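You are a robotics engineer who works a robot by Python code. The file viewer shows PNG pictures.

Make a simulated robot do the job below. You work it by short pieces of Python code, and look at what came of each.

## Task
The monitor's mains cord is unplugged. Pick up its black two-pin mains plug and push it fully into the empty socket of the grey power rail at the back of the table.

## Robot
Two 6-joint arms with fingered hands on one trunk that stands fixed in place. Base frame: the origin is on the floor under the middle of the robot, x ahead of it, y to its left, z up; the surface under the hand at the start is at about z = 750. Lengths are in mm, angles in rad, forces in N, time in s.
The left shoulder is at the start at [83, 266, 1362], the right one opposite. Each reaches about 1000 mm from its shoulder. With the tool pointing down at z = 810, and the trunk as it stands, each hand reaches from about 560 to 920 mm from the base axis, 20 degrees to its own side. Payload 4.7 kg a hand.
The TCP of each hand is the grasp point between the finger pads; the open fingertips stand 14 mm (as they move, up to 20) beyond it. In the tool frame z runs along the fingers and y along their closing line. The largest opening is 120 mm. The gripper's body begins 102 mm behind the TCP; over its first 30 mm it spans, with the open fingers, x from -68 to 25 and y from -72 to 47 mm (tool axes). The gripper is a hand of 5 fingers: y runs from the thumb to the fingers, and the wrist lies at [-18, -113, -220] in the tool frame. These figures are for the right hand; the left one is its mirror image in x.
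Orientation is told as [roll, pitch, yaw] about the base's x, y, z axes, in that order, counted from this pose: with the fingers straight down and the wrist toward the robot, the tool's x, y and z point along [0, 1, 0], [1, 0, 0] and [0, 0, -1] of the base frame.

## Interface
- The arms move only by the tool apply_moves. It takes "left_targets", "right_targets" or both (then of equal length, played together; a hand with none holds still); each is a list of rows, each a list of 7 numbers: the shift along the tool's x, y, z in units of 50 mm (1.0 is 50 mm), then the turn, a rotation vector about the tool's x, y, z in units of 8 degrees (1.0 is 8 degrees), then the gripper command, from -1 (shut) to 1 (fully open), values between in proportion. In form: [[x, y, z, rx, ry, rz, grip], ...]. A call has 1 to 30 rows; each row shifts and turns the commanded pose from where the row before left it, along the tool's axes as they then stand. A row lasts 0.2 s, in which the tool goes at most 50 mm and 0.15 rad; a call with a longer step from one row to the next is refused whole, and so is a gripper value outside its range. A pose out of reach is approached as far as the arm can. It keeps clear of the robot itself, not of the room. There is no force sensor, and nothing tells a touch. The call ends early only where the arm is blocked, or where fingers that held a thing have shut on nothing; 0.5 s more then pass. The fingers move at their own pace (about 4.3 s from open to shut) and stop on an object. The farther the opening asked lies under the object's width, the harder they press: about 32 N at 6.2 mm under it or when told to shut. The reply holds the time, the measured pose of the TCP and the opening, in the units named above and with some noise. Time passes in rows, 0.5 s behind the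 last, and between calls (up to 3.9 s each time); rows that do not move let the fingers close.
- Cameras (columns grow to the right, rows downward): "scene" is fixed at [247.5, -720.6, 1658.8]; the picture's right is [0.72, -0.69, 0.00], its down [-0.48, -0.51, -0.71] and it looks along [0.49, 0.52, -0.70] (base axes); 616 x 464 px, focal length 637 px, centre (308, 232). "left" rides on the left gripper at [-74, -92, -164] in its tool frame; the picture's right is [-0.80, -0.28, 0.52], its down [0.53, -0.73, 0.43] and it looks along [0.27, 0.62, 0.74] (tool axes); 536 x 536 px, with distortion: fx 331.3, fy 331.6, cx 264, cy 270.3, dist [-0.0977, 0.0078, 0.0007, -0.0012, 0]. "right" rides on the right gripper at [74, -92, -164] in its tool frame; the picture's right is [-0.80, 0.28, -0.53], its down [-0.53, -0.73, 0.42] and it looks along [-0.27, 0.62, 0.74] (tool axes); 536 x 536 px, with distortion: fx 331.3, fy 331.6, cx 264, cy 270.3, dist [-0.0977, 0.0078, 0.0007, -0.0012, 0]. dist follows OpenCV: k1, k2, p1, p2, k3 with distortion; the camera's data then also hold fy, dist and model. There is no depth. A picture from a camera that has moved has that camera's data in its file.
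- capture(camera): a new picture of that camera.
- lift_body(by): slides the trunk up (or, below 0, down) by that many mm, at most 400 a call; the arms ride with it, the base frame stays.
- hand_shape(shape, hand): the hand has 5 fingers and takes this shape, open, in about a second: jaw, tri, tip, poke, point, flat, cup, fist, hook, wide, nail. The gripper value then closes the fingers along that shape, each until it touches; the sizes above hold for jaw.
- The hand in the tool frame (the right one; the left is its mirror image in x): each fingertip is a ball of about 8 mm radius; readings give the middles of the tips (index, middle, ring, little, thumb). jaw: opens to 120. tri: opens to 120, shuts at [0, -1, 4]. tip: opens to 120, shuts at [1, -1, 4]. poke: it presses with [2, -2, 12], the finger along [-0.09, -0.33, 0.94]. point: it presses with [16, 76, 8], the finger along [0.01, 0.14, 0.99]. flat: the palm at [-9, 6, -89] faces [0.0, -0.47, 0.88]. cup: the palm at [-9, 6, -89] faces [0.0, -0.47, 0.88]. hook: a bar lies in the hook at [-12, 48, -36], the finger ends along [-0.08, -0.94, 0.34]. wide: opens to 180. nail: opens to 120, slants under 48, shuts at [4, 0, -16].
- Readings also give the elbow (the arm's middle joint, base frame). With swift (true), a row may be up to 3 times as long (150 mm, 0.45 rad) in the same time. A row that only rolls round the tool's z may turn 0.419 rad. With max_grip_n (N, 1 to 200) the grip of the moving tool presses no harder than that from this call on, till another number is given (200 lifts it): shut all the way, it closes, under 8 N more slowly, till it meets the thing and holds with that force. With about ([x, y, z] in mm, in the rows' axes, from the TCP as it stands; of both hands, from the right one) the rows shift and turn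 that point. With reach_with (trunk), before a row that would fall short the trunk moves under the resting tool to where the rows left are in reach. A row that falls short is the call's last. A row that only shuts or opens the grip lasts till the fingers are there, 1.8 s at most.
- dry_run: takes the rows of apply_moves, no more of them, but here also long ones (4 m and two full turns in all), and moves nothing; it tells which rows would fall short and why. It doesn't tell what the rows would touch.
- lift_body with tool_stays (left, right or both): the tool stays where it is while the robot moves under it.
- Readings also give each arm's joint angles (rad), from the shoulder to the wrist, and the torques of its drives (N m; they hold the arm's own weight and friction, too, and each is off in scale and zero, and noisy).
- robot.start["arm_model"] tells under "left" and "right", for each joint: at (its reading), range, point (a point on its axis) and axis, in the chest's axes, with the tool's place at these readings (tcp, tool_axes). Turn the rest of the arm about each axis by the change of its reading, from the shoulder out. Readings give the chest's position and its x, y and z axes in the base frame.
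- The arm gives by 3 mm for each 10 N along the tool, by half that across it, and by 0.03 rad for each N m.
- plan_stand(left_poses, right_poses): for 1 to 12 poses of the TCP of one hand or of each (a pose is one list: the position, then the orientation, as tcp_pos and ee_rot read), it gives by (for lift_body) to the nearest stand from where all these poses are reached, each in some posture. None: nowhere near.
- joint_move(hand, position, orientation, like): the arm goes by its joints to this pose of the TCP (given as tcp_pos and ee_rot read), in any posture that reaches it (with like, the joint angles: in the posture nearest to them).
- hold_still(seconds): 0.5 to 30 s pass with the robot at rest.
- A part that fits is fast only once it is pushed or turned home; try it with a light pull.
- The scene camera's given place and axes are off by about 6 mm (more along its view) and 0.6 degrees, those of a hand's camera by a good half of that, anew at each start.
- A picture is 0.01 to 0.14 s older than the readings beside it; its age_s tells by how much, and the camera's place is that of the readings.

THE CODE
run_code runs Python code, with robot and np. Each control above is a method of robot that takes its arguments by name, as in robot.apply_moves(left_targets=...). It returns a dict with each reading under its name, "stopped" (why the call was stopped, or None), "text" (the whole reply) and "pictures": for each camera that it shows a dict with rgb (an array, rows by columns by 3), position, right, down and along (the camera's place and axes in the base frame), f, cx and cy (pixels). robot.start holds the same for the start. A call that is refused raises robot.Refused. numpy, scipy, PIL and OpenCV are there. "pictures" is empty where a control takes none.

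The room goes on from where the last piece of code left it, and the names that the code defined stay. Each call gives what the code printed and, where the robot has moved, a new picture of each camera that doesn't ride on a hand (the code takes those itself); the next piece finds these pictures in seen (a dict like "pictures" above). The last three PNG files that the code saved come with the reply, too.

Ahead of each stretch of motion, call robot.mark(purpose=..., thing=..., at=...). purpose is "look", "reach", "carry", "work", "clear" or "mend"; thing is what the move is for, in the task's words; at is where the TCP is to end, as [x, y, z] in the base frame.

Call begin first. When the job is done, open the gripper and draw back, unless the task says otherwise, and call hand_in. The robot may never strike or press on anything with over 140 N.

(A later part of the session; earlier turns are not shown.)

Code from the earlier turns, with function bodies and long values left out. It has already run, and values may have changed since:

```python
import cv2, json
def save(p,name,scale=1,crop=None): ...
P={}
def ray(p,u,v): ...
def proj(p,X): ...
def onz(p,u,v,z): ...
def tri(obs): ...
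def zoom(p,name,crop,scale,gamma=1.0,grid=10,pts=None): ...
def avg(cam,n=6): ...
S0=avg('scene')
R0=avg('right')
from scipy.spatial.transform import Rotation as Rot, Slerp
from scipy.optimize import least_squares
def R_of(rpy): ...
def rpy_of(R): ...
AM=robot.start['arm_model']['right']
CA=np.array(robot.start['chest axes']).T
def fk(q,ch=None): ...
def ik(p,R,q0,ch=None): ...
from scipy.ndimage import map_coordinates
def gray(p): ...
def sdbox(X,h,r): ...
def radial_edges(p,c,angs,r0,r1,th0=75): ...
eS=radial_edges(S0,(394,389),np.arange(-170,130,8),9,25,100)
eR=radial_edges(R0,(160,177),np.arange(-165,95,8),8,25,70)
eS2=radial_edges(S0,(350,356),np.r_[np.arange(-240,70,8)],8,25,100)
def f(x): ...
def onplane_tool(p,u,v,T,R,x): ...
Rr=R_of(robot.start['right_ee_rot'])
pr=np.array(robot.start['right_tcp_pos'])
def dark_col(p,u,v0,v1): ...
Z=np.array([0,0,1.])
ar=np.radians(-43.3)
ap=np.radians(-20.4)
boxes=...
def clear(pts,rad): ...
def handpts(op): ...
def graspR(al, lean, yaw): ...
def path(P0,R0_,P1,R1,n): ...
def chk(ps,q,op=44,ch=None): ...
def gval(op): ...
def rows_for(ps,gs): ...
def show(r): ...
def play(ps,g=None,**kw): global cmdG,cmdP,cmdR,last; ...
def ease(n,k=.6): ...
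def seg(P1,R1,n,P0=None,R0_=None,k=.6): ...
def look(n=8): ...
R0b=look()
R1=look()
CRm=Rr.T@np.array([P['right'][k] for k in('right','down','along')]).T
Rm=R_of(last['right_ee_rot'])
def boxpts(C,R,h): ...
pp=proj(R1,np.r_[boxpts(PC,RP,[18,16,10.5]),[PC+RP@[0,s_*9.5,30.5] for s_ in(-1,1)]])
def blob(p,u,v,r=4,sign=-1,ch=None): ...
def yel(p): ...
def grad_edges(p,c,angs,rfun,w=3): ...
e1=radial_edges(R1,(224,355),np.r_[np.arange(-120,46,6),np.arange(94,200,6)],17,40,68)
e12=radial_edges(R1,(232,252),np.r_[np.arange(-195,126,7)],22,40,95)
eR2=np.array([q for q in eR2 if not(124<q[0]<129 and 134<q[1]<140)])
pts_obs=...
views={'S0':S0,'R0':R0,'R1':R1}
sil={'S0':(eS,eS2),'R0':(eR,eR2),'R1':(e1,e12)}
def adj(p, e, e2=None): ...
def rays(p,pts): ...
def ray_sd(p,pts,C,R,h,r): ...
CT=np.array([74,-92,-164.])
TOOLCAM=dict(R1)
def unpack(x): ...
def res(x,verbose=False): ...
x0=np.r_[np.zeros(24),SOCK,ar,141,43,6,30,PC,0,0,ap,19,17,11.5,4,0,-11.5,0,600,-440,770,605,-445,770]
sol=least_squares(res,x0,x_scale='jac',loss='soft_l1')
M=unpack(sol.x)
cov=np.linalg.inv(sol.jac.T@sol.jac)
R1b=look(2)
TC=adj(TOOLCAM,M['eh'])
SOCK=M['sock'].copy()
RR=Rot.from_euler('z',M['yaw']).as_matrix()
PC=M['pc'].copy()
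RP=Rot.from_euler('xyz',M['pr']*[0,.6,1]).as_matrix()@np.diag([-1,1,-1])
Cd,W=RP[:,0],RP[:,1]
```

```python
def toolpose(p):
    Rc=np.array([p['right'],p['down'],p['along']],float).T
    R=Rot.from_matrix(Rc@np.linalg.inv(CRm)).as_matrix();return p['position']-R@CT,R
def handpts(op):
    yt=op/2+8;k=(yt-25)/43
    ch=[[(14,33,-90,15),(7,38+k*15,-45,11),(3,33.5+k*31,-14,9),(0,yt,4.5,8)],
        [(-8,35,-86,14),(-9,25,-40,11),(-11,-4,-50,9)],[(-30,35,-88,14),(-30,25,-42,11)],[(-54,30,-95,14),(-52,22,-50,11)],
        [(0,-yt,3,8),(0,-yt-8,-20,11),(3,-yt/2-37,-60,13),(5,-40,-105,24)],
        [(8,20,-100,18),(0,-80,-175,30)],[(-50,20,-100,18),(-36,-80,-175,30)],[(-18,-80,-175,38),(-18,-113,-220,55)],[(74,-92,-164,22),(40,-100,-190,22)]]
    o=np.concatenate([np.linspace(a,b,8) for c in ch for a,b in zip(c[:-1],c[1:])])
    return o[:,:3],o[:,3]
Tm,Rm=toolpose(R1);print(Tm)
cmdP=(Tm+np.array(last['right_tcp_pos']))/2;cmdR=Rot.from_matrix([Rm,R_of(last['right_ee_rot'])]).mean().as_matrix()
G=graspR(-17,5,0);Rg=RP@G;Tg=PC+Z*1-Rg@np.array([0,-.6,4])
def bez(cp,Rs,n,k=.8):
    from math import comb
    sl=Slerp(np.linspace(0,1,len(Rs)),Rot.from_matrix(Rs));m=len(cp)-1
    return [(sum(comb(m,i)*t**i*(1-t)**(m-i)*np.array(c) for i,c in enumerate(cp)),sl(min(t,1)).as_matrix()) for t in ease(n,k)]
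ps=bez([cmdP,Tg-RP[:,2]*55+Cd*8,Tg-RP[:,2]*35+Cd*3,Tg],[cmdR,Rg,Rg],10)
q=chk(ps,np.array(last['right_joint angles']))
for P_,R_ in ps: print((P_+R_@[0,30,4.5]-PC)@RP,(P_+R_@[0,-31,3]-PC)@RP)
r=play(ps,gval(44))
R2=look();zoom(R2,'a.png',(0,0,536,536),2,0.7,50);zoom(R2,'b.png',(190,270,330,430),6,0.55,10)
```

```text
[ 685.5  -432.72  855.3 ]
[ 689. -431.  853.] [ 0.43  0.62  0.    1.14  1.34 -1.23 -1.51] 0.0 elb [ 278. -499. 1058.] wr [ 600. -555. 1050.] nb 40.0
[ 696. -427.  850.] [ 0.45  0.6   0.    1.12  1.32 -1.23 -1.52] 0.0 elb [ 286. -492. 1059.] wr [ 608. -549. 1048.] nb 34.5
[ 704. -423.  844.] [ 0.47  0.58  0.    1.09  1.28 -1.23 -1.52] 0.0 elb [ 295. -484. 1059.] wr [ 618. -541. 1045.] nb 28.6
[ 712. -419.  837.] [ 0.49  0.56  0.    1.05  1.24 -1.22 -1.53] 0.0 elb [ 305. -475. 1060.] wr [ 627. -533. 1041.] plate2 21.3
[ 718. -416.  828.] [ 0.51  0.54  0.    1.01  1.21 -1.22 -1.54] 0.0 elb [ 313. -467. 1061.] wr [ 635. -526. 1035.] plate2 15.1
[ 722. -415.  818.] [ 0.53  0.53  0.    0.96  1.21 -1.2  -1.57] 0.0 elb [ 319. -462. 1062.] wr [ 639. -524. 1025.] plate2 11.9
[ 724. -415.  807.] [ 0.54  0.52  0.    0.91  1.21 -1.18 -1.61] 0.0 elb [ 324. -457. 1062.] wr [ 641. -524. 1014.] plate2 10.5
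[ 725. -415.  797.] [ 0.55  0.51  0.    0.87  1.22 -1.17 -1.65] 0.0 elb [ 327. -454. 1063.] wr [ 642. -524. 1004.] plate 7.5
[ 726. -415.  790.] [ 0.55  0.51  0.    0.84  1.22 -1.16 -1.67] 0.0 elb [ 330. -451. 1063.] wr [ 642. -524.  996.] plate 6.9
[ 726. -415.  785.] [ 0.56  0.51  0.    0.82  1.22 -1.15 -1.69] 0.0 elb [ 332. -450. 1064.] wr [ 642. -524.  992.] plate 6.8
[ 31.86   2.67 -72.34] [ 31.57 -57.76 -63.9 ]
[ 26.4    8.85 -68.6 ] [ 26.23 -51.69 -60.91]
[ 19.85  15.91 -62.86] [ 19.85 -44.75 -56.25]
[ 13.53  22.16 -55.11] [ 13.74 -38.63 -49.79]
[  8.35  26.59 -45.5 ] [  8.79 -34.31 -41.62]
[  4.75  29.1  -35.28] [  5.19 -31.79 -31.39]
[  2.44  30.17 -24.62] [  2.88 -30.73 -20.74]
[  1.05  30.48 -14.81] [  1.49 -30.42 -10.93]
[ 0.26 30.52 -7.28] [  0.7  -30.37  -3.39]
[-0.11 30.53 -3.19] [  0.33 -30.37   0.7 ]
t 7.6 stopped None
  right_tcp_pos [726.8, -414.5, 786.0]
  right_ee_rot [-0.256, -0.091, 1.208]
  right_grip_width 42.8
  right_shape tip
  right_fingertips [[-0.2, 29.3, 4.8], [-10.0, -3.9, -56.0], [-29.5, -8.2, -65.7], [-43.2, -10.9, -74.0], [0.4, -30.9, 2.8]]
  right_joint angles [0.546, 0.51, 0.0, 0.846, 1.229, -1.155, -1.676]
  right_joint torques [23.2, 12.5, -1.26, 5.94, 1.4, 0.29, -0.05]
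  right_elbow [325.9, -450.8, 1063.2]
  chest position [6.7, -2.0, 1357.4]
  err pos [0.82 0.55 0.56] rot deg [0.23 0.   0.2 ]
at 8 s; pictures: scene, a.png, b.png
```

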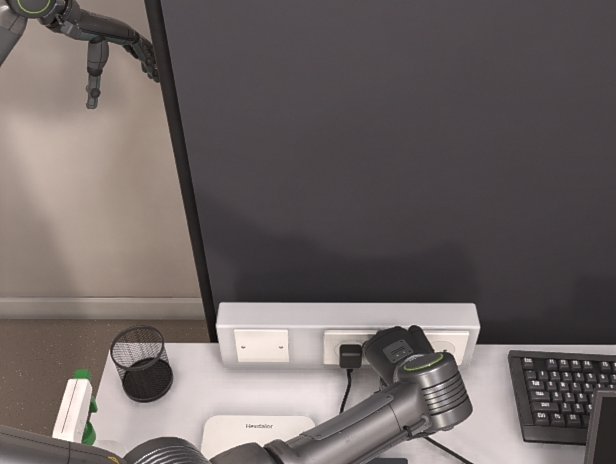

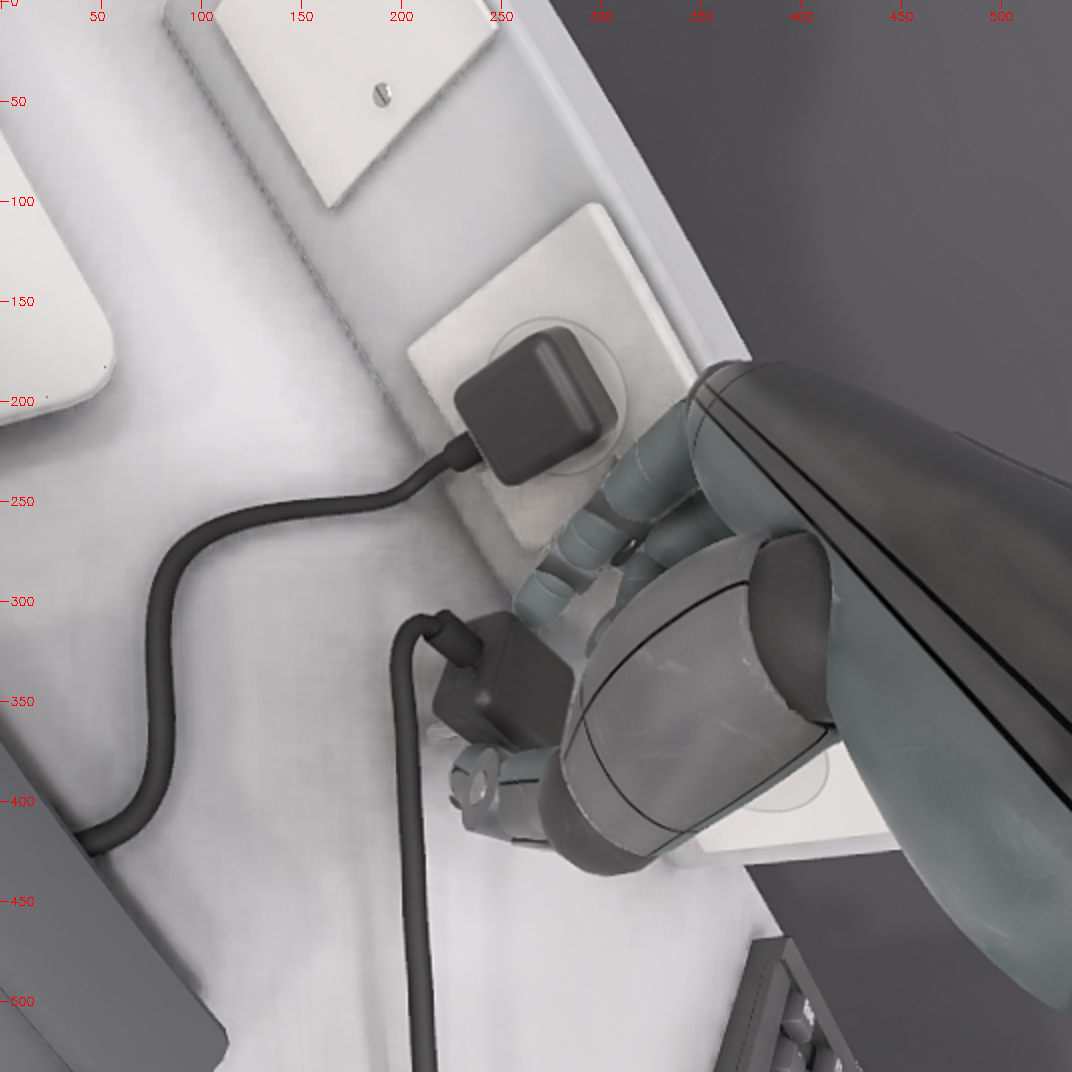

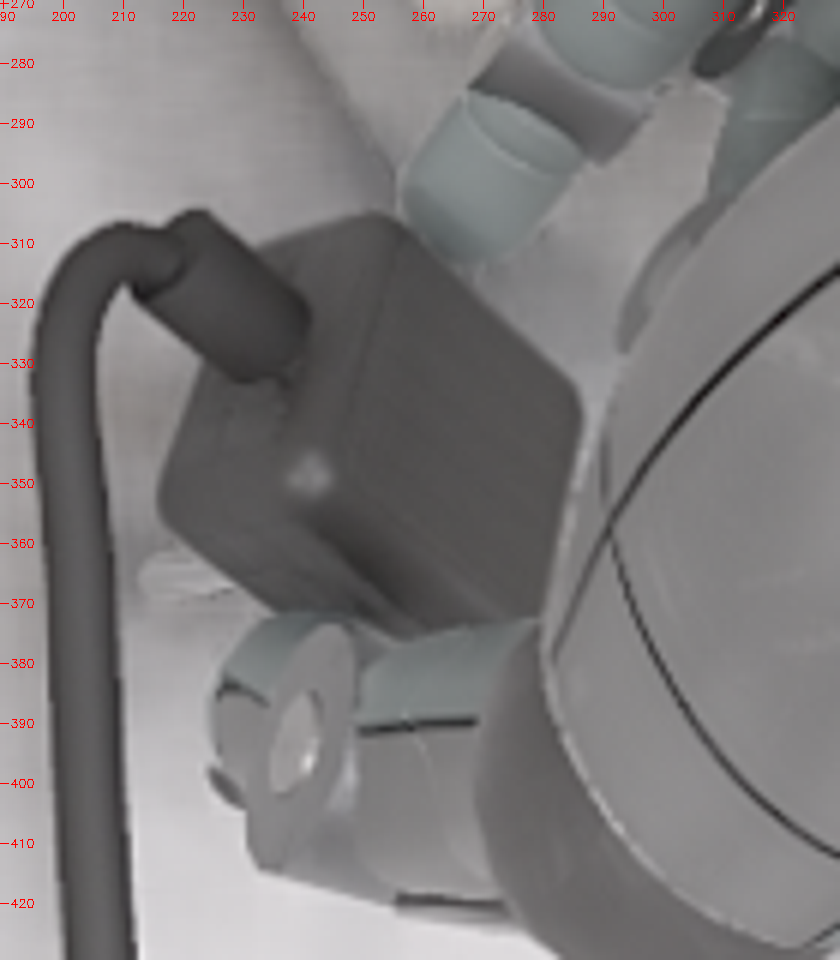

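```python
def sil_model(p,C,R,h,r,n=90):
    # outline points and normals of a rounded box
    rs=np.random.RandomState(0).randn(3000,3);rs/=np.linalg.norm(rs,axis=1,keepdims=True)
    X=C+(np.sign(rs)*(np.array(h)-r)+rs*r)@R.T;uv=proj(p,X)
    hull=cv2.convexHull(uv.astype('float32'))[:,0].astype(float);hull=np.r_[hull,hull[:1]]
    s=np.r_[0,np.cumsum(np.linalg.norm(np.diff(hull,axis=0),axis=1))]
    f=lambda t:np.stack([np.interp(t%s[-1],s,hull[:,0]),np.interp(t%s[-1],s,hull[:,1])],1)
    t=np.linspace(0,s[-1],n,endpoint=False);q=f(t);tg=f(t+1)-f(t-1);nr=np.stack([tg[:,1],-tg[:,0]],1);nr/=np.linalg.norm(nr,axis=1,keepdims=True)
    nr*=np.sign(((q-q.mean(0))*nr).sum(1))[:,None];return q,nr
def snap(p,q,nr,w=4,minc=25,maxin=75):
    g=gray(p);out=[]
    for a,n in zip(q,nr):
        rs=np.arange(-w-2,w+2,.1);v=map_coordinates(g,[a[1]+rs*n[1],a[0]+rs*n[0]],order=1)
        dv=v[10:]-v[:-10];i=15+np.argmax(dv[15:-15])+5
        lo=v[i-17];hi=v[min(i+17,len(v)-1)]
        if hi-lo<minc or lo>maxin: continue
        j=i-17+np.argmax(v[i-17:]>(lo+hi)/2);out.append(a+(rs[j]-.05)*n)
    return np.array(out)
def excl(e,boxes_):
    return np.array([q for q in e if not any(b[0]<q[0]<b[2] and b[1]<q[1]<b[3] for b in boxes_)])
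q2=adj(R2,M['eh'])
e2=excl(snap(R2,*sil_model(q2,M['pc'],Rot.from_euler('xyz',M['pr']).as_matrix(),M['h'],M['r'])),[(200,290,235,331),(233,368,300,400)])
e22=excl(snap(R2,*sil_model(q2,SOCK+RR@(M['nb']-[M['sp'],0,0]),RR,M['h'][[1,2,0]],M['r'])),[(220,211,243,231)])
views['R2']=R2;sil['R2']=(e2,e22);pts_obs['R2']={'s2':(190.6,47.0),'BL1':(202.8,175.6)}
zoom(R2,'a.png',(180,150,330,390),4,0.55,10,np.r_[e2,e22,[pts_obs['R2']['BL1']]])
zoom(R2,'b.png',(170,30,210,70),10,1,10,[pts_obs['R2']['s2']])
un0=unpack
def unpack(x):
    m=un0(x);m['v']['R2']=x[51:57];return m
sol=least_squares(res,np.r_[sol.x[:51],np.zeros(6)],x_scale='jac',loss='soft_l1');res(sol.x,True);M=unpack(sol.x)
np.set_printoptions(precision=4);print(M);np.set_printoptions(precision=2)
Tm,Rm=toolpose(adj(R2,M['v']['R2']));RP=Rot.from_euler('xyz',M['pr']).as_matrix()@np.diag([-1,1,-1])
print('tips in plug frame',[(Tm+Rm@np.array(last['right_fingertips'][i])-M['pc'])@RP for i in(0,4)])
print('pin',proj(adj(R2,M['eh'],M['v']['R2']),[M['pc']+RP@[0,-9.5,z] for z in(15,20,25,28.5,30.5)]))
```

```text
S0 hL [-0.03 -0.07]
S0 hR [ 0.03 -0.07]
S0 s1 [ 0.31 -0.22]
S0 s2 [0.04 0.06]
S0 BL0 [0.05 0.1 ]
S0 BR0 [-0.32  0.33]
S0 BL1 [ 0.66 -0.03]
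S0 BR1 [-0.29  0.1 ]
S0 -0.09444079385846937 0.0646528023004297 -0.17104727848050127 0.183147033693006
R0 hL [ 0.13 -0.23]
R0 hR [ 0.06 -0.15]
R0 s2 [-0.01 -0.03]
R0 c1 [-0.02 -0.02]
R0 c2 [0.05 0.04]
R0 BL0 [0.25 0.43]
R0 BR0 [-0.03  0.07]
R0 BL1 [0.25 0.04]
R0 BR1 [-0.37 -0.05]
R0 0.08683009399182275 0.09091474048352804 0.04447782756825038 0.12150705549215156
R1 s1 [-0.03 -0.1 ]
R1 s2 [-0.06  0.04]
R1 c1 [-0.    0.01]
R1 c2 [ 0.   -0.02]
R1 BL1 [-0.13  0.03]
R1 BR1 [-0.97 -0.13]
R1 BL0 [-0.45  0.14]
R1 -0.0019353082265776797 0.1718522317004434 0.0046439216381233646 0.12724484266647224
R2 s2 [-0.01  0.01]
R2 BL1 [-0.09 -0.39]
R2 -0.030792474606461905 0.1667830278182877 0.027486069012931002 0.20130990984762262
tip [0.29 0.35]
{'es': array([ 1.0196, -1.5086,  9.3052,  0.0051,  0.0045,  0.0116]), 'eh': array([ 2.0452,  0.3759, -0.2347,  0.002 , -0.0014,  0.0042]), 'v': {'R0': array([ 0.0432,  0.0332,  0.0235,  0.0001,  0.0004, -0.0002]), 'R1': array([-0.1707,  0.0531, -0.3973,  0.0001, -0.001 ,  0.0002]), 'R2': array([ 0.1702, -0.1235,  0.3501,  0.0002,  0.0001,  0.0005])}, 'sock': array([ 809.673 , -432.6359,  818.3034]), 'yaw': np.float64(-0.7850563000263027), 'sp': np.float64(139.51931852974073), 'ph': np.float64(40.883176504196975), 'sd': np.float64(3.5911712531681426), 'ss': np.float64(29.905352706027767), 'pc': array([ 726.6389, -415.9825,  780.5319]), 'pr': array([ 0.0106,  0.0635, -0.3586]), 'h': array([19.5895, 17.5715, 11.6467]), 'r': np.float64(5.667453365676023), 'nb': array([ -0.1206, -12.2793,  -0.3182]), 'c1': array([ 595.2056, -487.4292,  763.3628]), 'c2': array([ 600.6874, -493.1186,  764.0681])}
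tips in plug frame [array([-0.08, 31.17, -3.73]), array([  1.06, -28.97,  -0.62])]
pin [[231.3  362.15]
 [225.62 363.22]
 [220.1  364.26]
 [216.34 364.97]
 [214.22 365.36]]
at 8 s; pictures: a.png, b.png
```

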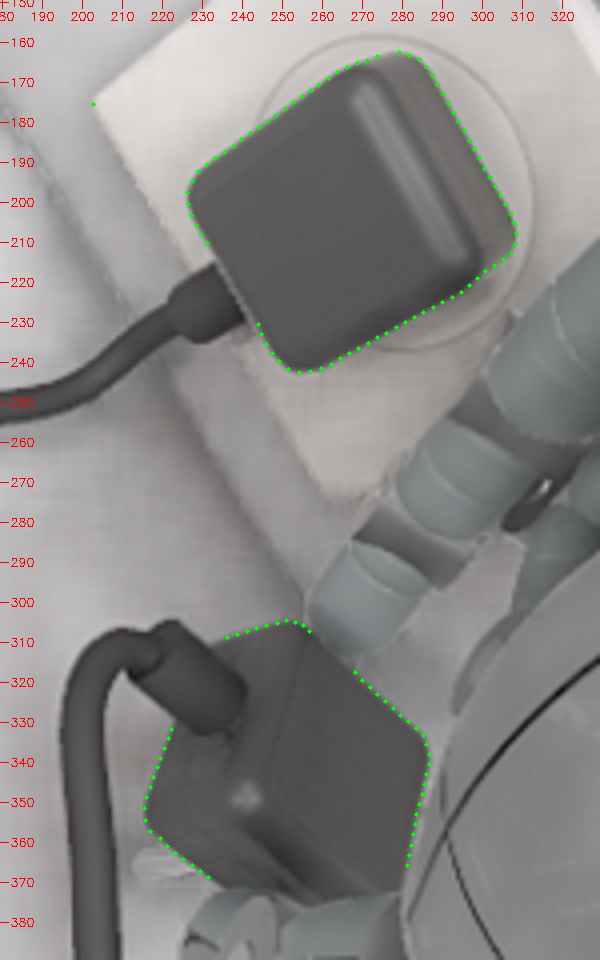

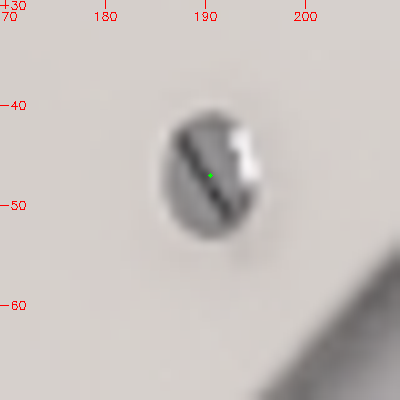

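```python
Tg2=cmdP+RP@[-.4,-1.0,.8]
r=play([(Tg2,cmdR),(Tg2,cmdR),(Tg2,cmdR)],[gval(44),-1,-1])
R3=look();zoom(R3,'b.png',(190,270,330,430),6,0.55,10)
```

```text
t 9.4 stopped None
  right_tcp_pos [727.1, -414.4, 784.5]
  right_ee_rot [-0.256, -0.091, 1.208]
  right_grip_width 28.9
  right_shape tip
  right_fingertips [[2.4, 24.1, 5.0], [-9.4, -3.7, -66.8], [-29.3, -7.1, -75.6], [-42.0, -8.0, -82.4], [-0.3, -22.9, 2.6]]
  right_joint angles [0.55, 0.51, 0.0, 0.836, 1.23, -1.154, -1.682]
  right_joint torques [22.17, 12.8, -1.34, 6.06, 1.14, 0.27, 0.03]
  right_elbow [329.1, -452.7, 1063.0]
  chest position [6.5, -1.9, 1357.4]
  err pos [ 1.14  1.7  -0.11] rot deg [0.23 0.   0.2 ]
at 9 s; pictures: scene, b.png
```

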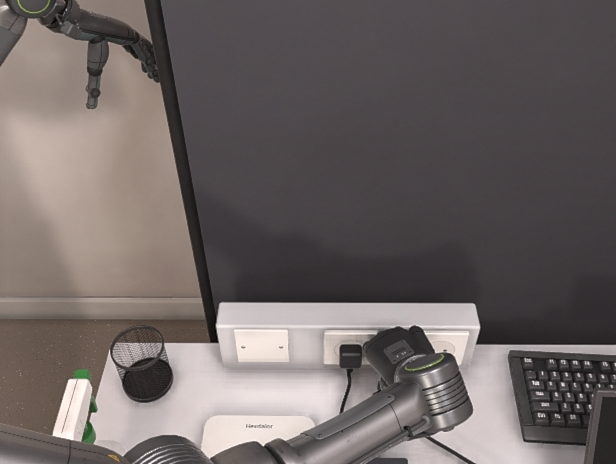

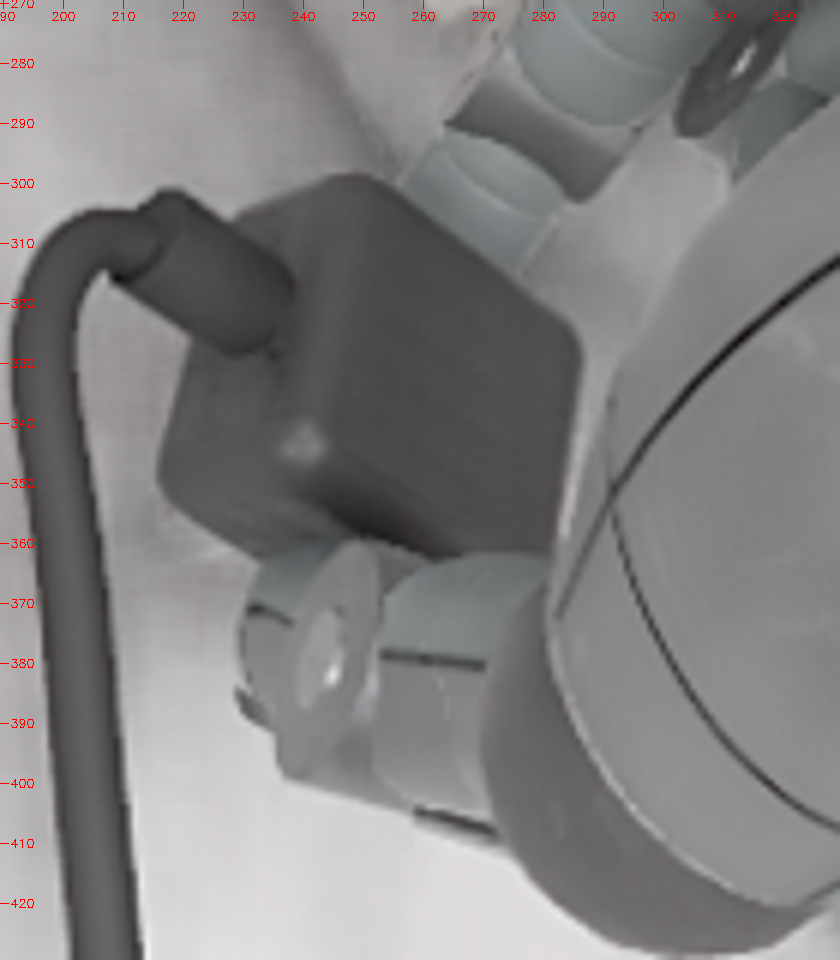

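```python
SOCK=M['sock'].copy();RR=Rot.from_euler('z',M['yaw']).as_matrix();U,D=RR[:,0],RR[:,1];RI=np.array([Z,U,D]).T
TC=adj(TOOLCAM,M['eh'])
hp=Rm.T@(M['pc']-Tm);hR=Rm.T@RP;print(hp,Rot.from_matrix(hR).as_euler('xyz',degrees=True))
def fit_inhand(p,hp,hR,ex,w=7,name='a.png',extra=None,minc=22):
    x=np.r_[hp,0,0,0]
    for it in range(3):
        R=Rot.from_rotvec(x[3:]).as_matrix()@hR
        e=excl(snap(p,*sil_model(TC,x[:3],R,M['h'],M['r'],140),w=w if it==0 else 2.5,minc=minc),ex)
        def f(x):
            R=Rot.from_rotvec(x[3:]).as_matrix()@hR
            return np.r_[ray_sd(TC,e,x[:3],R,M['h'],M['r'])/.4,(x[:3]-hp)/3,x[3:]/.2,[] if extra is None else extra(x[:3],R)]
        s=least_squares(f,x,x_scale=[1,1,1,.03,.03,.03],loss='soft_l1');x=s.x
    R=Rot.from_rotvec(x[3:]).as_matrix()@hR
    sd=np.sqrt(np.diag(np.linalg.inv(s.jac.T@s.jac)))
    print('in hand',x[:3],Rot.from_matrix(R).as_euler('xyz',degrees=True),'rms',s.fun[:len(e)].std()*.4,'sd',sd[:3],np.degrees(sd[3:]))
    pins=proj(TC,[x[:3]+R@[0,-9.5,z] for z in(20,25,30.5)]);print(pins)
    zoom(p,name,(180,270,320,400),7,0.55,10,np.r_[e,pins])
    return x[:3],R,e
hp3,hR3,e3=fit_inhand(R3,hp+[0,2,0],hR,[(190,280,231,326),(231,358,300,400),(270,345,300,400)])
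Ri=RI@hR3.T;Ti=SOCK-D*11.8-Ri@hp3
Tp=Ti-D*45
ps=bez([cmdP,cmdP+Z*60-D*15,Ti-D*110+Z*50-U*30,Tp-D*35+Z*5,Tp],[cmdR,cmdR]+[r_ for _,r_ in path(cmdP,cmdR,Tp,Ri,4)],28,k=.3)
q=chk(ps+[(Ti,Ri)],np.array(last['right_joint angles']),31)
print(np.abs(np.linalg.norm(np.array(rows_for(ps,[-1]*28))[:,3:6],axis=1)*8).max())
```

```text
[ 0.29 -2.07  5.93] [ 4.61 18.3   0.06]
in hand [2.58 1.13 4.18] [ 2.87 15.41 -4.81] rms 0.13763365018792503 sd [0.17 0.29 0.47] [0.85 0.61 0.32]
[[227.54 357.63]
 [222.33 358.91]
 [216.79 360.26]]
[ 725. -417.  791.] [ 0.55  0.51  0.    0.84  1.22 -1.16 -1.67] 0.0 elb [ 329. -453. 1064.] wr [ 641. -527.  998.] plate 8.2
[ 724. -419.  797.] [ 0.54  0.52  0.    0.87  1.22 -1.17 -1.65] 0.0 elb [ 326. -456. 1064.] wr [ 640. -529. 1004.] plate 10.4
[ 722. -422.  803.] [ 0.54  0.53  0.    0.89  1.22 -1.18 -1.64] 0.0 elb [ 323. -460. 1064.] wr [ 639. -531. 1010.] plate 14.3
[ 721. -425.  809.] [ 0.53  0.54  0.    0.91  1.23 -1.19 -1.62] 0.0 elb [ 321. -464. 1064.] wr [ 637. -534. 1016.] plate 19.5
[ 720. -429.  815.] [ 0.53  0.55  0.    0.93  1.23 -1.2  -1.61] 0.0 elb [ 319. -468. 1065.] wr [ 636. -538. 1022.] plate 25.5
[ 718. -433.  820.] [ 0.53  0.56  0.    0.94  1.24 -1.21 -1.6 ] 0.0 elb [ 317. -472. 1067.] wr [ 635. -543. 1027.] plate2 31.4
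[ 717. -438.  825.] [ 0.52  0.57  0.    0.94  1.28 -1.2  -1.57] 0.0 elb [ 315. -478. 1070.] wr [ 632. -553. 1029.] plate2 37.0
[ 716. -443.  830.] [ 0.52  0.59  0.    0.91  1.36 -1.18 -1.53] 0.0 elb [ 313. -485. 1073.] wr [ 626. -568. 1025.] rail 44.0
[ 716. -449.  834.] [ 0.52  0.61  0.    0.88  1.44 -1.16 -1.48] 0.0 elb [ 311. -491. 1076.] wr [ 620. -583. 1020.] plate 48.2
[ 715. -454.  837.] [ 0.51  0.62  0.    0.84  1.52 -1.14 -1.44] 0.0 elb [ 308. -496. 1078.] wr [ 614. -596. 1013.] plate 49.7
[ 716. -460.  839.] [ 0.51  0.63  0.    0.8   1.6  -1.11 -1.4 ] 0.0 elb [ 306. -500. 1080.] wr [ 606. -609. 1005.] plate 52.5
[ 716. -465.  841.] [ 0.5   0.64  0.    0.77  1.68 -1.09 -1.36] 0.0 elb [ 304. -503. 1080.] wr [ 598. -619.  996.] plate 56.4
[ 717. -470.  842.] [ 0.5   0.65  0.    0.73  1.76 -1.06 -1.33] 0.0 elb [ 302. -505. 1080.] wr [ 590. -628.  986.] plate 60.5
[ 719. -475.  842.] [ 0.49  0.65  0.    0.69  1.84 -1.04 -1.29] 0.0 elb [ 300. -505. 1079.] wr [ 582. -635.  974.] plate 63.9
[ 721. -479.  841.] [ 0.49  0.64  0.    0.66  1.91 -1.01 -1.25] 0.0 elb [ 299. -505. 1078.] wr [ 575. -639.  963.] plate 66.1
[ 724. -482.  840.] [ 0.48  0.64  0.    0.63  1.98 -0.97 -1.2 ] 0.0 elb [ 297. -503. 1075.] wr [ 567. -640.  950.] plate 67.8
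[ 727. -485.  838.] [ 0.47  0.63  0.    0.61  2.04 -0.94 -1.16] 0.0 elb [ 294. -501. 1071.] wr [ 560. -639.  938.] table 66.7
[ 730. -487.  836.] [ 0.46  0.62  0.    0.59  2.11 -0.9  -1.11] 0.0 elb [ 292. -498. 1067.] wr [ 554. -636.  927.] table 65.2
[ 734. -488.  834.] [ 0.45  0.61  0.    0.59  2.16 -0.85 -1.06] 0.0 elb [ 288. -494. 1062.] wr [ 548. -631.  916.] table 63.7
[ 737. -488.  831.] [ 0.44  0.59  0.    0.6   2.21 -0.8  -1.  ] 0.0 elb [ 284. -490. 1056.] wr [ 543. -624.  906.] table 62.2
[ 741. -488.  829.] [ 0.43  0.58  0.    0.61  2.25 -0.74 -0.94] 0.0 elb [ 279. -486. 1049.] wr [ 539. -615.  897.] table 57.8
[ 745. -487.  826.] [ 0.41  0.56  0.    0.63  2.29 -0.68 -0.88] 0.0 elb [ 274. -481. 1043.] wr [ 535. -604.  889.] table 49.5
[ 749. -486.  824.] [ 0.39  0.55  0.    0.66  2.32 -0.62 -0.82] 0.0 elb [ 269. -475. 1036.] wr [ 533. -593.  882.] table 41.9
[ 753. -484.  822.] [ 0.38  0.53  0.    0.69  2.34 -0.56 -0.75] 0.0 elb [ 264. -470. 1030.] wr [ 531. -582.  877.] table 35.1
[ 756. -482.  820.] [ 0.37  0.51  0.    0.72  2.35 -0.49 -0.69] 0.0 elb [ 259. -464. 1024.] wr [ 530. -570.  873.] table 29.1
[ 760. -480.  819.] [ 0.35  0.49  0.    0.75  2.35 -0.43 -0.61] 0.0 elb [ 254. -459. 1018.] wr [ 529. -557.  870.] table 23.9
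[ 763. -477.  818.] [ 0.34  0.48  0.    0.78  2.34 -0.37 -0.54] 0.0 elb [ 250. -454. 1013.] wr [ 529. -546.  868.] table 19.7
[ 765. -475.  817.] [ 0.33  0.46  0.    0.82  2.32 -0.31 -0.45] 0.0 elb [ 246. -448. 1009.] wr [ 529. -534.  868.] table 16.3
[ 797. -443.  817.] [ 0.41  0.42  0.    0.74  2.35 -0.29 -0.53] 0.0 elb [ 278. -425. 1014.] wr [ 561. -502.  868.] plate 3.8
7.159203977167706
at 9 s; pictures: a.png
```

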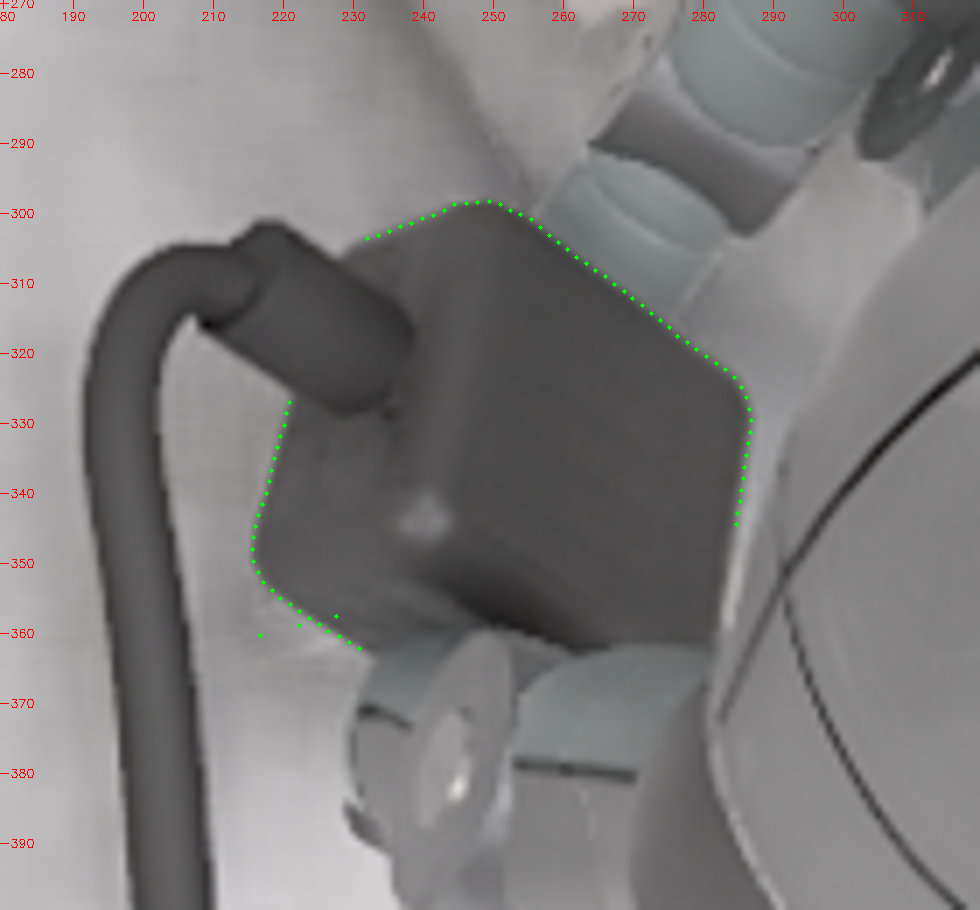

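```python
Sg=adj(seen['scene'],M['es']);q=np.array(last['right_joint angles'])
def axes(q):
    R=np.eye(3);out=[]
    for i in range(7):
        a=np.array(AM['axis'][i]);out.append(CA@R@a)
        if np.linalg.norm(a)>.5: R=R@Rot.from_rotvec(a/np.linalg.norm(a)*(q[i]-AM['at'][i])).as_matrix()
    return np.array(out)
pts=fk(q)[2];ax=axes(q);print(pts,ax)
pp=proj(Sg,np.r_[pts[3:],[pts[5]+ax[5]*t for t in(-60,-40,-20,20,40,60)]]);print(pp)
zoom(Sg,'a.png',(280,300,520,464),4,.6,20,pp)
Q0=adj(R0b,M['eh'])
zoom(R0b,'b.png',(190,270,330,400),7,.8,10)
print(onz(Q0,225,382,750),onz(Q0,219,366,750))
for z in(780,790,800,810,820): print(onz(Q0,258.5,357.5,z))
qe,_=ik(Tp,Ri,[0.33,0.46,0,0.82,2.32,-0.31,-0.45]);print(fk(qe)[2],axes(qe))
zoom(S0,'c.png',(0,0,120,100),7,.6,20)
```

```text
[[  70.88 -192.08 1357.18]
 [  82.48 -266.66 1360.35]
 [ 148.04 -323.7  1266.18]
 [ 328.45 -451.85 1062.69]
 [ 423.97 -485.06 1021.46]
 [ 640.27 -525.81  994.32]
 [ 663.91 -495.37  955.05]] [[ 0.   -0.96  0.3 ]
 [-0.85 -0.15 -0.5 ]
 [ 0.    0.    0.  ]
 [-0.11 -0.88  0.46]
 [ 0.98 -0.18 -0.12]
 [-0.22 -0.7  -0.68]
 [ 0.43  0.55 -0.71]]
[[169.44 510.52]
 [273.   484.38]
 [434.   392.81]
 [422.19 383.01]
 [416.74 344.81]
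 [422.49 360.81]
 [428.25 376.81]
 [439.76 408.81]
 [445.52 424.81]
 [451.27 440.81]]
[ 493.47 -653.81  750.  ] [ 510.18 -636.68  750.  ]
[ 537.5  -677.93  780.  ]
[ 532.61 -673.43  790.  ]
[ 527.72 -668.93  800.  ]
[ 522.83 -664.43  810.  ]
[ 517.94 -659.93  820.  ]
[[  70.88 -192.08 1357.18]
 [  78.09 -267.27 1358.39]
 [ 119.36 -322.53 1250.39]
 [ 246.1  -448.4  1008.59]
 [ 327.58 -484.18  945.27]
 [ 529.22 -534.08  867.6 ]
 [ 582.23 -530.6   853.27]] [[ 0.   -0.96  0.3 ]
 [-0.95 -0.1  -0.31]
 [ 0.    0.    0.  ]
 [-0.05 -0.9   0.44]
 [ 0.91 -0.23 -0.35]
 [-0.27  0.33 -0.91]
 [ 0.96  0.06 -0.26]]
at 9 s; pictures: a.png, b.png, c.png
```

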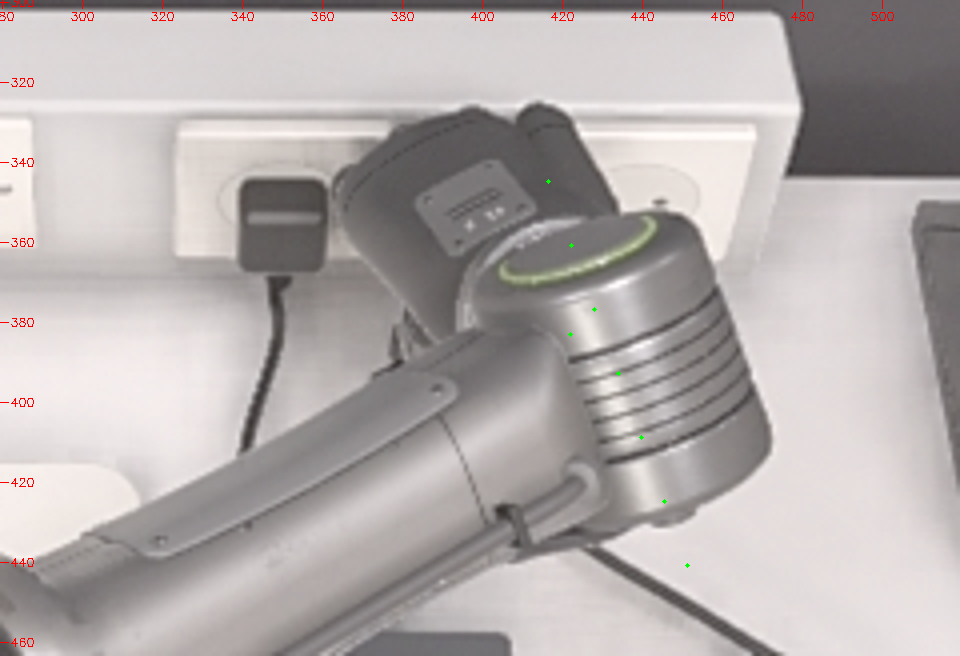

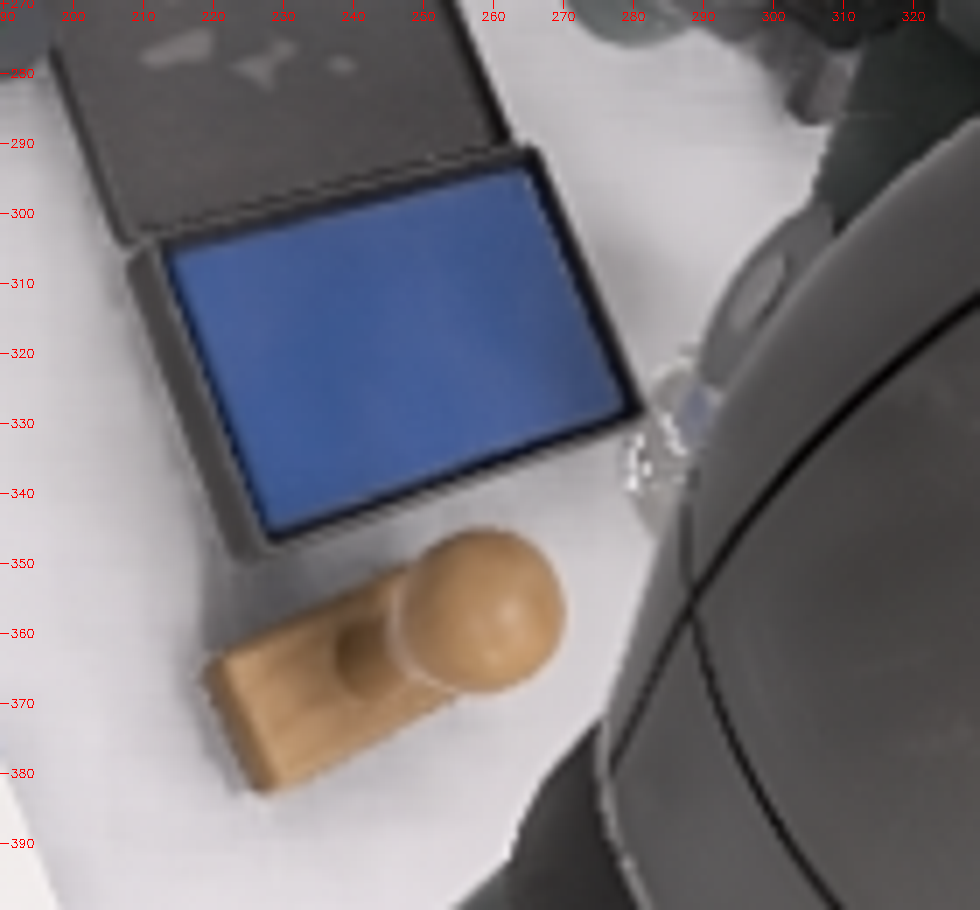

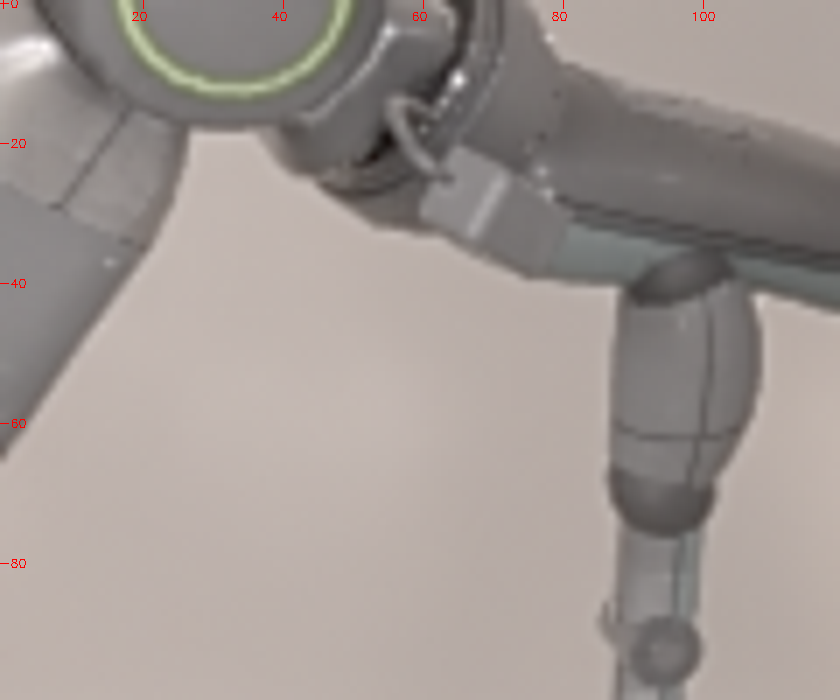

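```python
zoom(R0,'a.png',(260,290,330,360),12,.9,10)
Q0=adj(R0,M['eh'])
for uv in [(278,335),(283,346),(290,320)]: print(onz(Q0,*uv,750))
b=onz(Q0,296,335,750);print(b)
pp=proj(Q0,[b+[25*np.cos(a),25*np.sin(a),z] for z in(0,50,100,150,200,250) for a in np.linspace(0,6.28,16)])
zoom(R0,'b.png',(240,150,536,480),3,.6,20,pp)
print(proj(adj(S0,M['es']),[b+[20,20,z] for z in(0,100,200,250)]))
print(proj(R1,[b+[20,20,z] for z in(0,100,200,250)]))
```

```text
[ 606.54 -712.26  750.  ]
[ 593.28 -726.91  750.  ]
[ 645.18 -726.27  750.  ]
[ 625.05 -745.47  750.  ]
[[535.25 590.83]
 [555.94 563.23]
 [580.87 529.97]
 [595.36 510.65]]
[[  -516.46   3201.34]
 [-27430.66 881468.45]
 [-17476.91 -63570.11]
 [  -756.47  -1867.8 ]]
at 9 s; pictures: a.png, b.png
```

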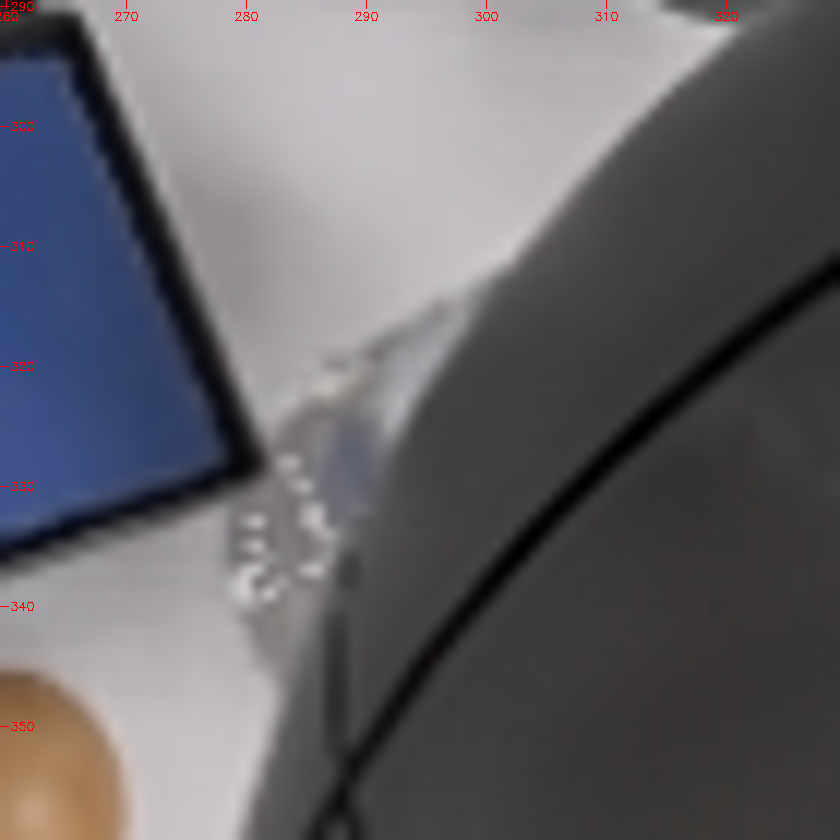

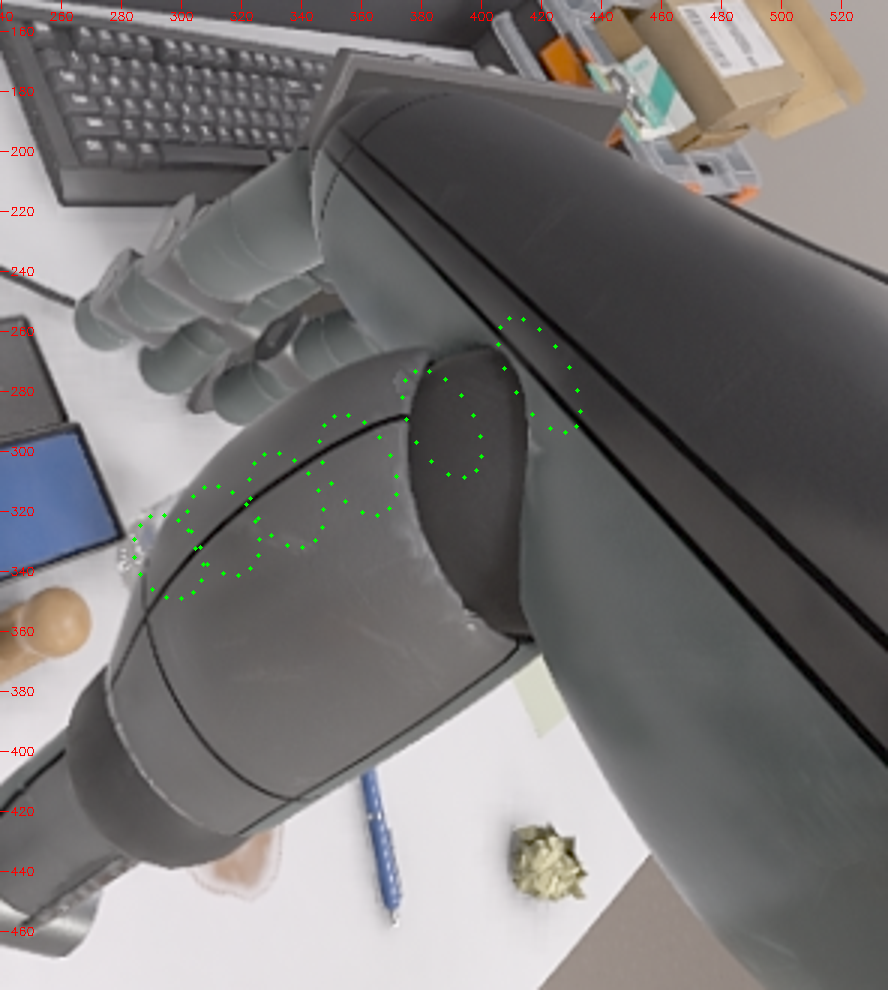

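```python
bc=(np.array([622,-742,870.])-SOCK)@RR;boxes['bottle']=(bc,[34,34,130],33)
bc=(np.array([525,-667,785.])-SOCK)@RR;boxes['stamp']=(bc,[20,20,38],18)
Rmid=Slerp([0,1],Rot.from_matrix([cmdR,Ri]))(.62).as_matrix()
Tmid=Ti-D*72-U*48+Z*28
ps=bez([cmdP,cmdP+Z*45-D*8,Tmid-U*12+D*8+Z*3,Tmid],[cmdR,cmdR]+[r_ for _,r_ in path(cmdP,cmdR,Tmid,Rmid,3)],20,k=.5)
q=chk(ps,np.array(last['right_joint angles']),31)
rw=np.array(rows_for(ps,[-1]*20));print(np.linalg.norm(rw[:,3:6],axis=1).max()*8)
d=robot.dry_run(right_targets=rw.tolist());print(d['text'])
assert 'every row is in reach' in d['text']
robot.mark(purpose='carry',thing='black two-pin mains plug',at=[float(v) for v in Tp])
r=play(ps,-1)
R4=look();zoom(R4,'a.png',(0,0,536,536),2,0.7,50)
```

```text
[ 725. -417.  788.] [ 0.56  0.51  0.    0.83  1.23 -1.15 -1.68] 0.0 elb [ 330. -451. 1064.] wr [ 642. -526.  995.] plate 7.1
[ 725. -417.  793.] [ 0.55  0.51  0.    0.85  1.22 -1.16 -1.66] 0.0 elb [ 328. -454. 1064.] wr [ 641. -527. 1000.] plate 8.1
[ 724. -418.  798.] [ 0.55  0.52  0.    0.87  1.22 -1.17 -1.65] 0.0 elb [ 326. -456. 1063.] wr [ 641. -528. 1004.] plate 9.5
[ 723. -420.  803.] [ 0.54  0.53  0.    0.89  1.22 -1.18 -1.63] 0.0 elb [ 324. -459. 1063.] wr [ 640. -529. 1010.] plate 12.3
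[ 722. -421.  808.] [ 0.54  0.53  0.    0.91  1.22 -1.19 -1.62] 0.0 elb [ 322. -462. 1064.] wr [ 639. -531. 1015.] plate 16.2
[ 721. -424.  814.] [ 0.53  0.54  0.    0.93  1.23 -1.19 -1.6 ] 0.0 elb [ 320. -465. 1064.] wr [ 637. -533. 1020.] plate 21.1
[ 720. -426.  819.] [ 0.52  0.56  0.    0.92  1.3  -1.17 -1.54] 0.0 elb [ 316. -472. 1066.] wr [ 632. -546. 1018.] plate2 25.5
[ 718. -429.  824.] [ 0.51  0.57  0.    0.9   1.38 -1.15 -1.49] 0.0 elb [ 312. -478. 1067.] wr [ 625. -559. 1014.] plate2 31.0
[ 717. -432.  829.] [ 0.5   0.59  0.    0.89  1.46 -1.12 -1.43] 0.0 elb [ 307. -484. 1068.] wr [ 617. -571. 1008.] rail 35.4
[ 716. -435.  833.] [ 0.49  0.6   0.    0.87  1.54 -1.09 -1.37] 0.0 elb [ 301. -490. 1067.] wr [ 608. -582. 1002.] rail 39.3
[ 715. -438.  836.] [ 0.47  0.61  0.    0.86  1.62 -1.06 -1.31] 0.0 elb [ 294. -494. 1066.] wr [ 599. -591.  994.] plate 42.9
[ 714. -442.  839.] [ 0.45  0.62  0.    0.86  1.69 -1.03 -1.25] 0.0 elb [ 287. -497. 1063.] wr [ 589. -599.  985.] plate 45.2
[ 713. -445.  841.] [ 0.43  0.62  0.    0.86  1.76 -0.99 -1.19] 0.0 elb [ 280. -500. 1060.] wr [ 579. -604.  977.] plate 48.1
[ 712. -448.  843.] [ 0.41  0.62  0.    0.86  1.82 -0.95 -1.14] 0.0 elb [ 272. -502. 1057.] wr [ 569. -608.  968.] plate 51.1
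[ 712. -451.  844.] [ 0.39  0.62  0.    0.86  1.87 -0.91 -1.08] 0.0 elb [ 265. -503. 1053.] wr [ 560. -610.  959.] plate 53.8
[ 712. -453.  845.] [ 0.38  0.62  0.    0.87  1.92 -0.87 -1.03] 0.0 elb [ 258. -503. 1049.] wr [ 552. -610.  952.] plate 56.4
[ 712. -456.  845.] [ 0.36  0.62  0.    0.87  1.96 -0.83 -0.99] 0.0 elb [ 251. -503. 1045.] wr [ 544. -610.  944.] plate 58.9
[ 712. -457.  845.] [ 0.34  0.61  0.    0.88  2.   -0.8  -0.95] 0.0 elb [ 246. -502. 1042.] wr [ 538. -608.  938.] plate 61.1
[ 712. -459.  845.] [ 0.33  0.61  0.    0.89  2.02 -0.77 -0.91] 0.0 elb [ 241. -501. 1039.] wr [ 533. -607.  933.] plate 62.9
[ 712. -460.  845.] [ 0.32  0.6   0.    0.9   2.04 -0.74 -0.88] 0.0 elb [ 237. -500. 1036.] wr [ 528. -605.  929.] stamp 64.3
7.262407890700886
every row is in reach
right fingertips at the last pose, as now bent (base frame): [[736.0, -459.0, 854.0], [685.0, -513.0, 881.0], [683.0, -531.0, 872.0], [682.0, -545.0, 866.0], [693.0, -455.0, 835.0]]
t 13.9 stopped None
  right_tcp_pos [713.5, -462.7, 846.1]
  right_ee_rot [0.814, -0.398, -0.156]
  right_grip_width 27.2
  right_shape tip
  right_fingertips [[1.4, 23.3, 4.6], [-9.8, -2.7, -70.0], [-29.8, -4.9, -77.6], [-44.2, -6.7, -85.2], [-8.4, -22.0, 1.9]]
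  right_joint angles [0.314, 0.609, 0.0, 0.909, 2.047, -0.747, -0.876]
  right_joint torques [18.29, 14.3, -1.28, 7.17, 1.76, -0.79, 0.2]
  right_elbow [233.7, -502.4, 1037.4]
  chest position [5.0, -0.9, 1358.1]
  err pos [ 1.4  -2.56  1.07] rot deg [0.19 0.05 0.24]
at 15 s; pictures: scene, a.png
```

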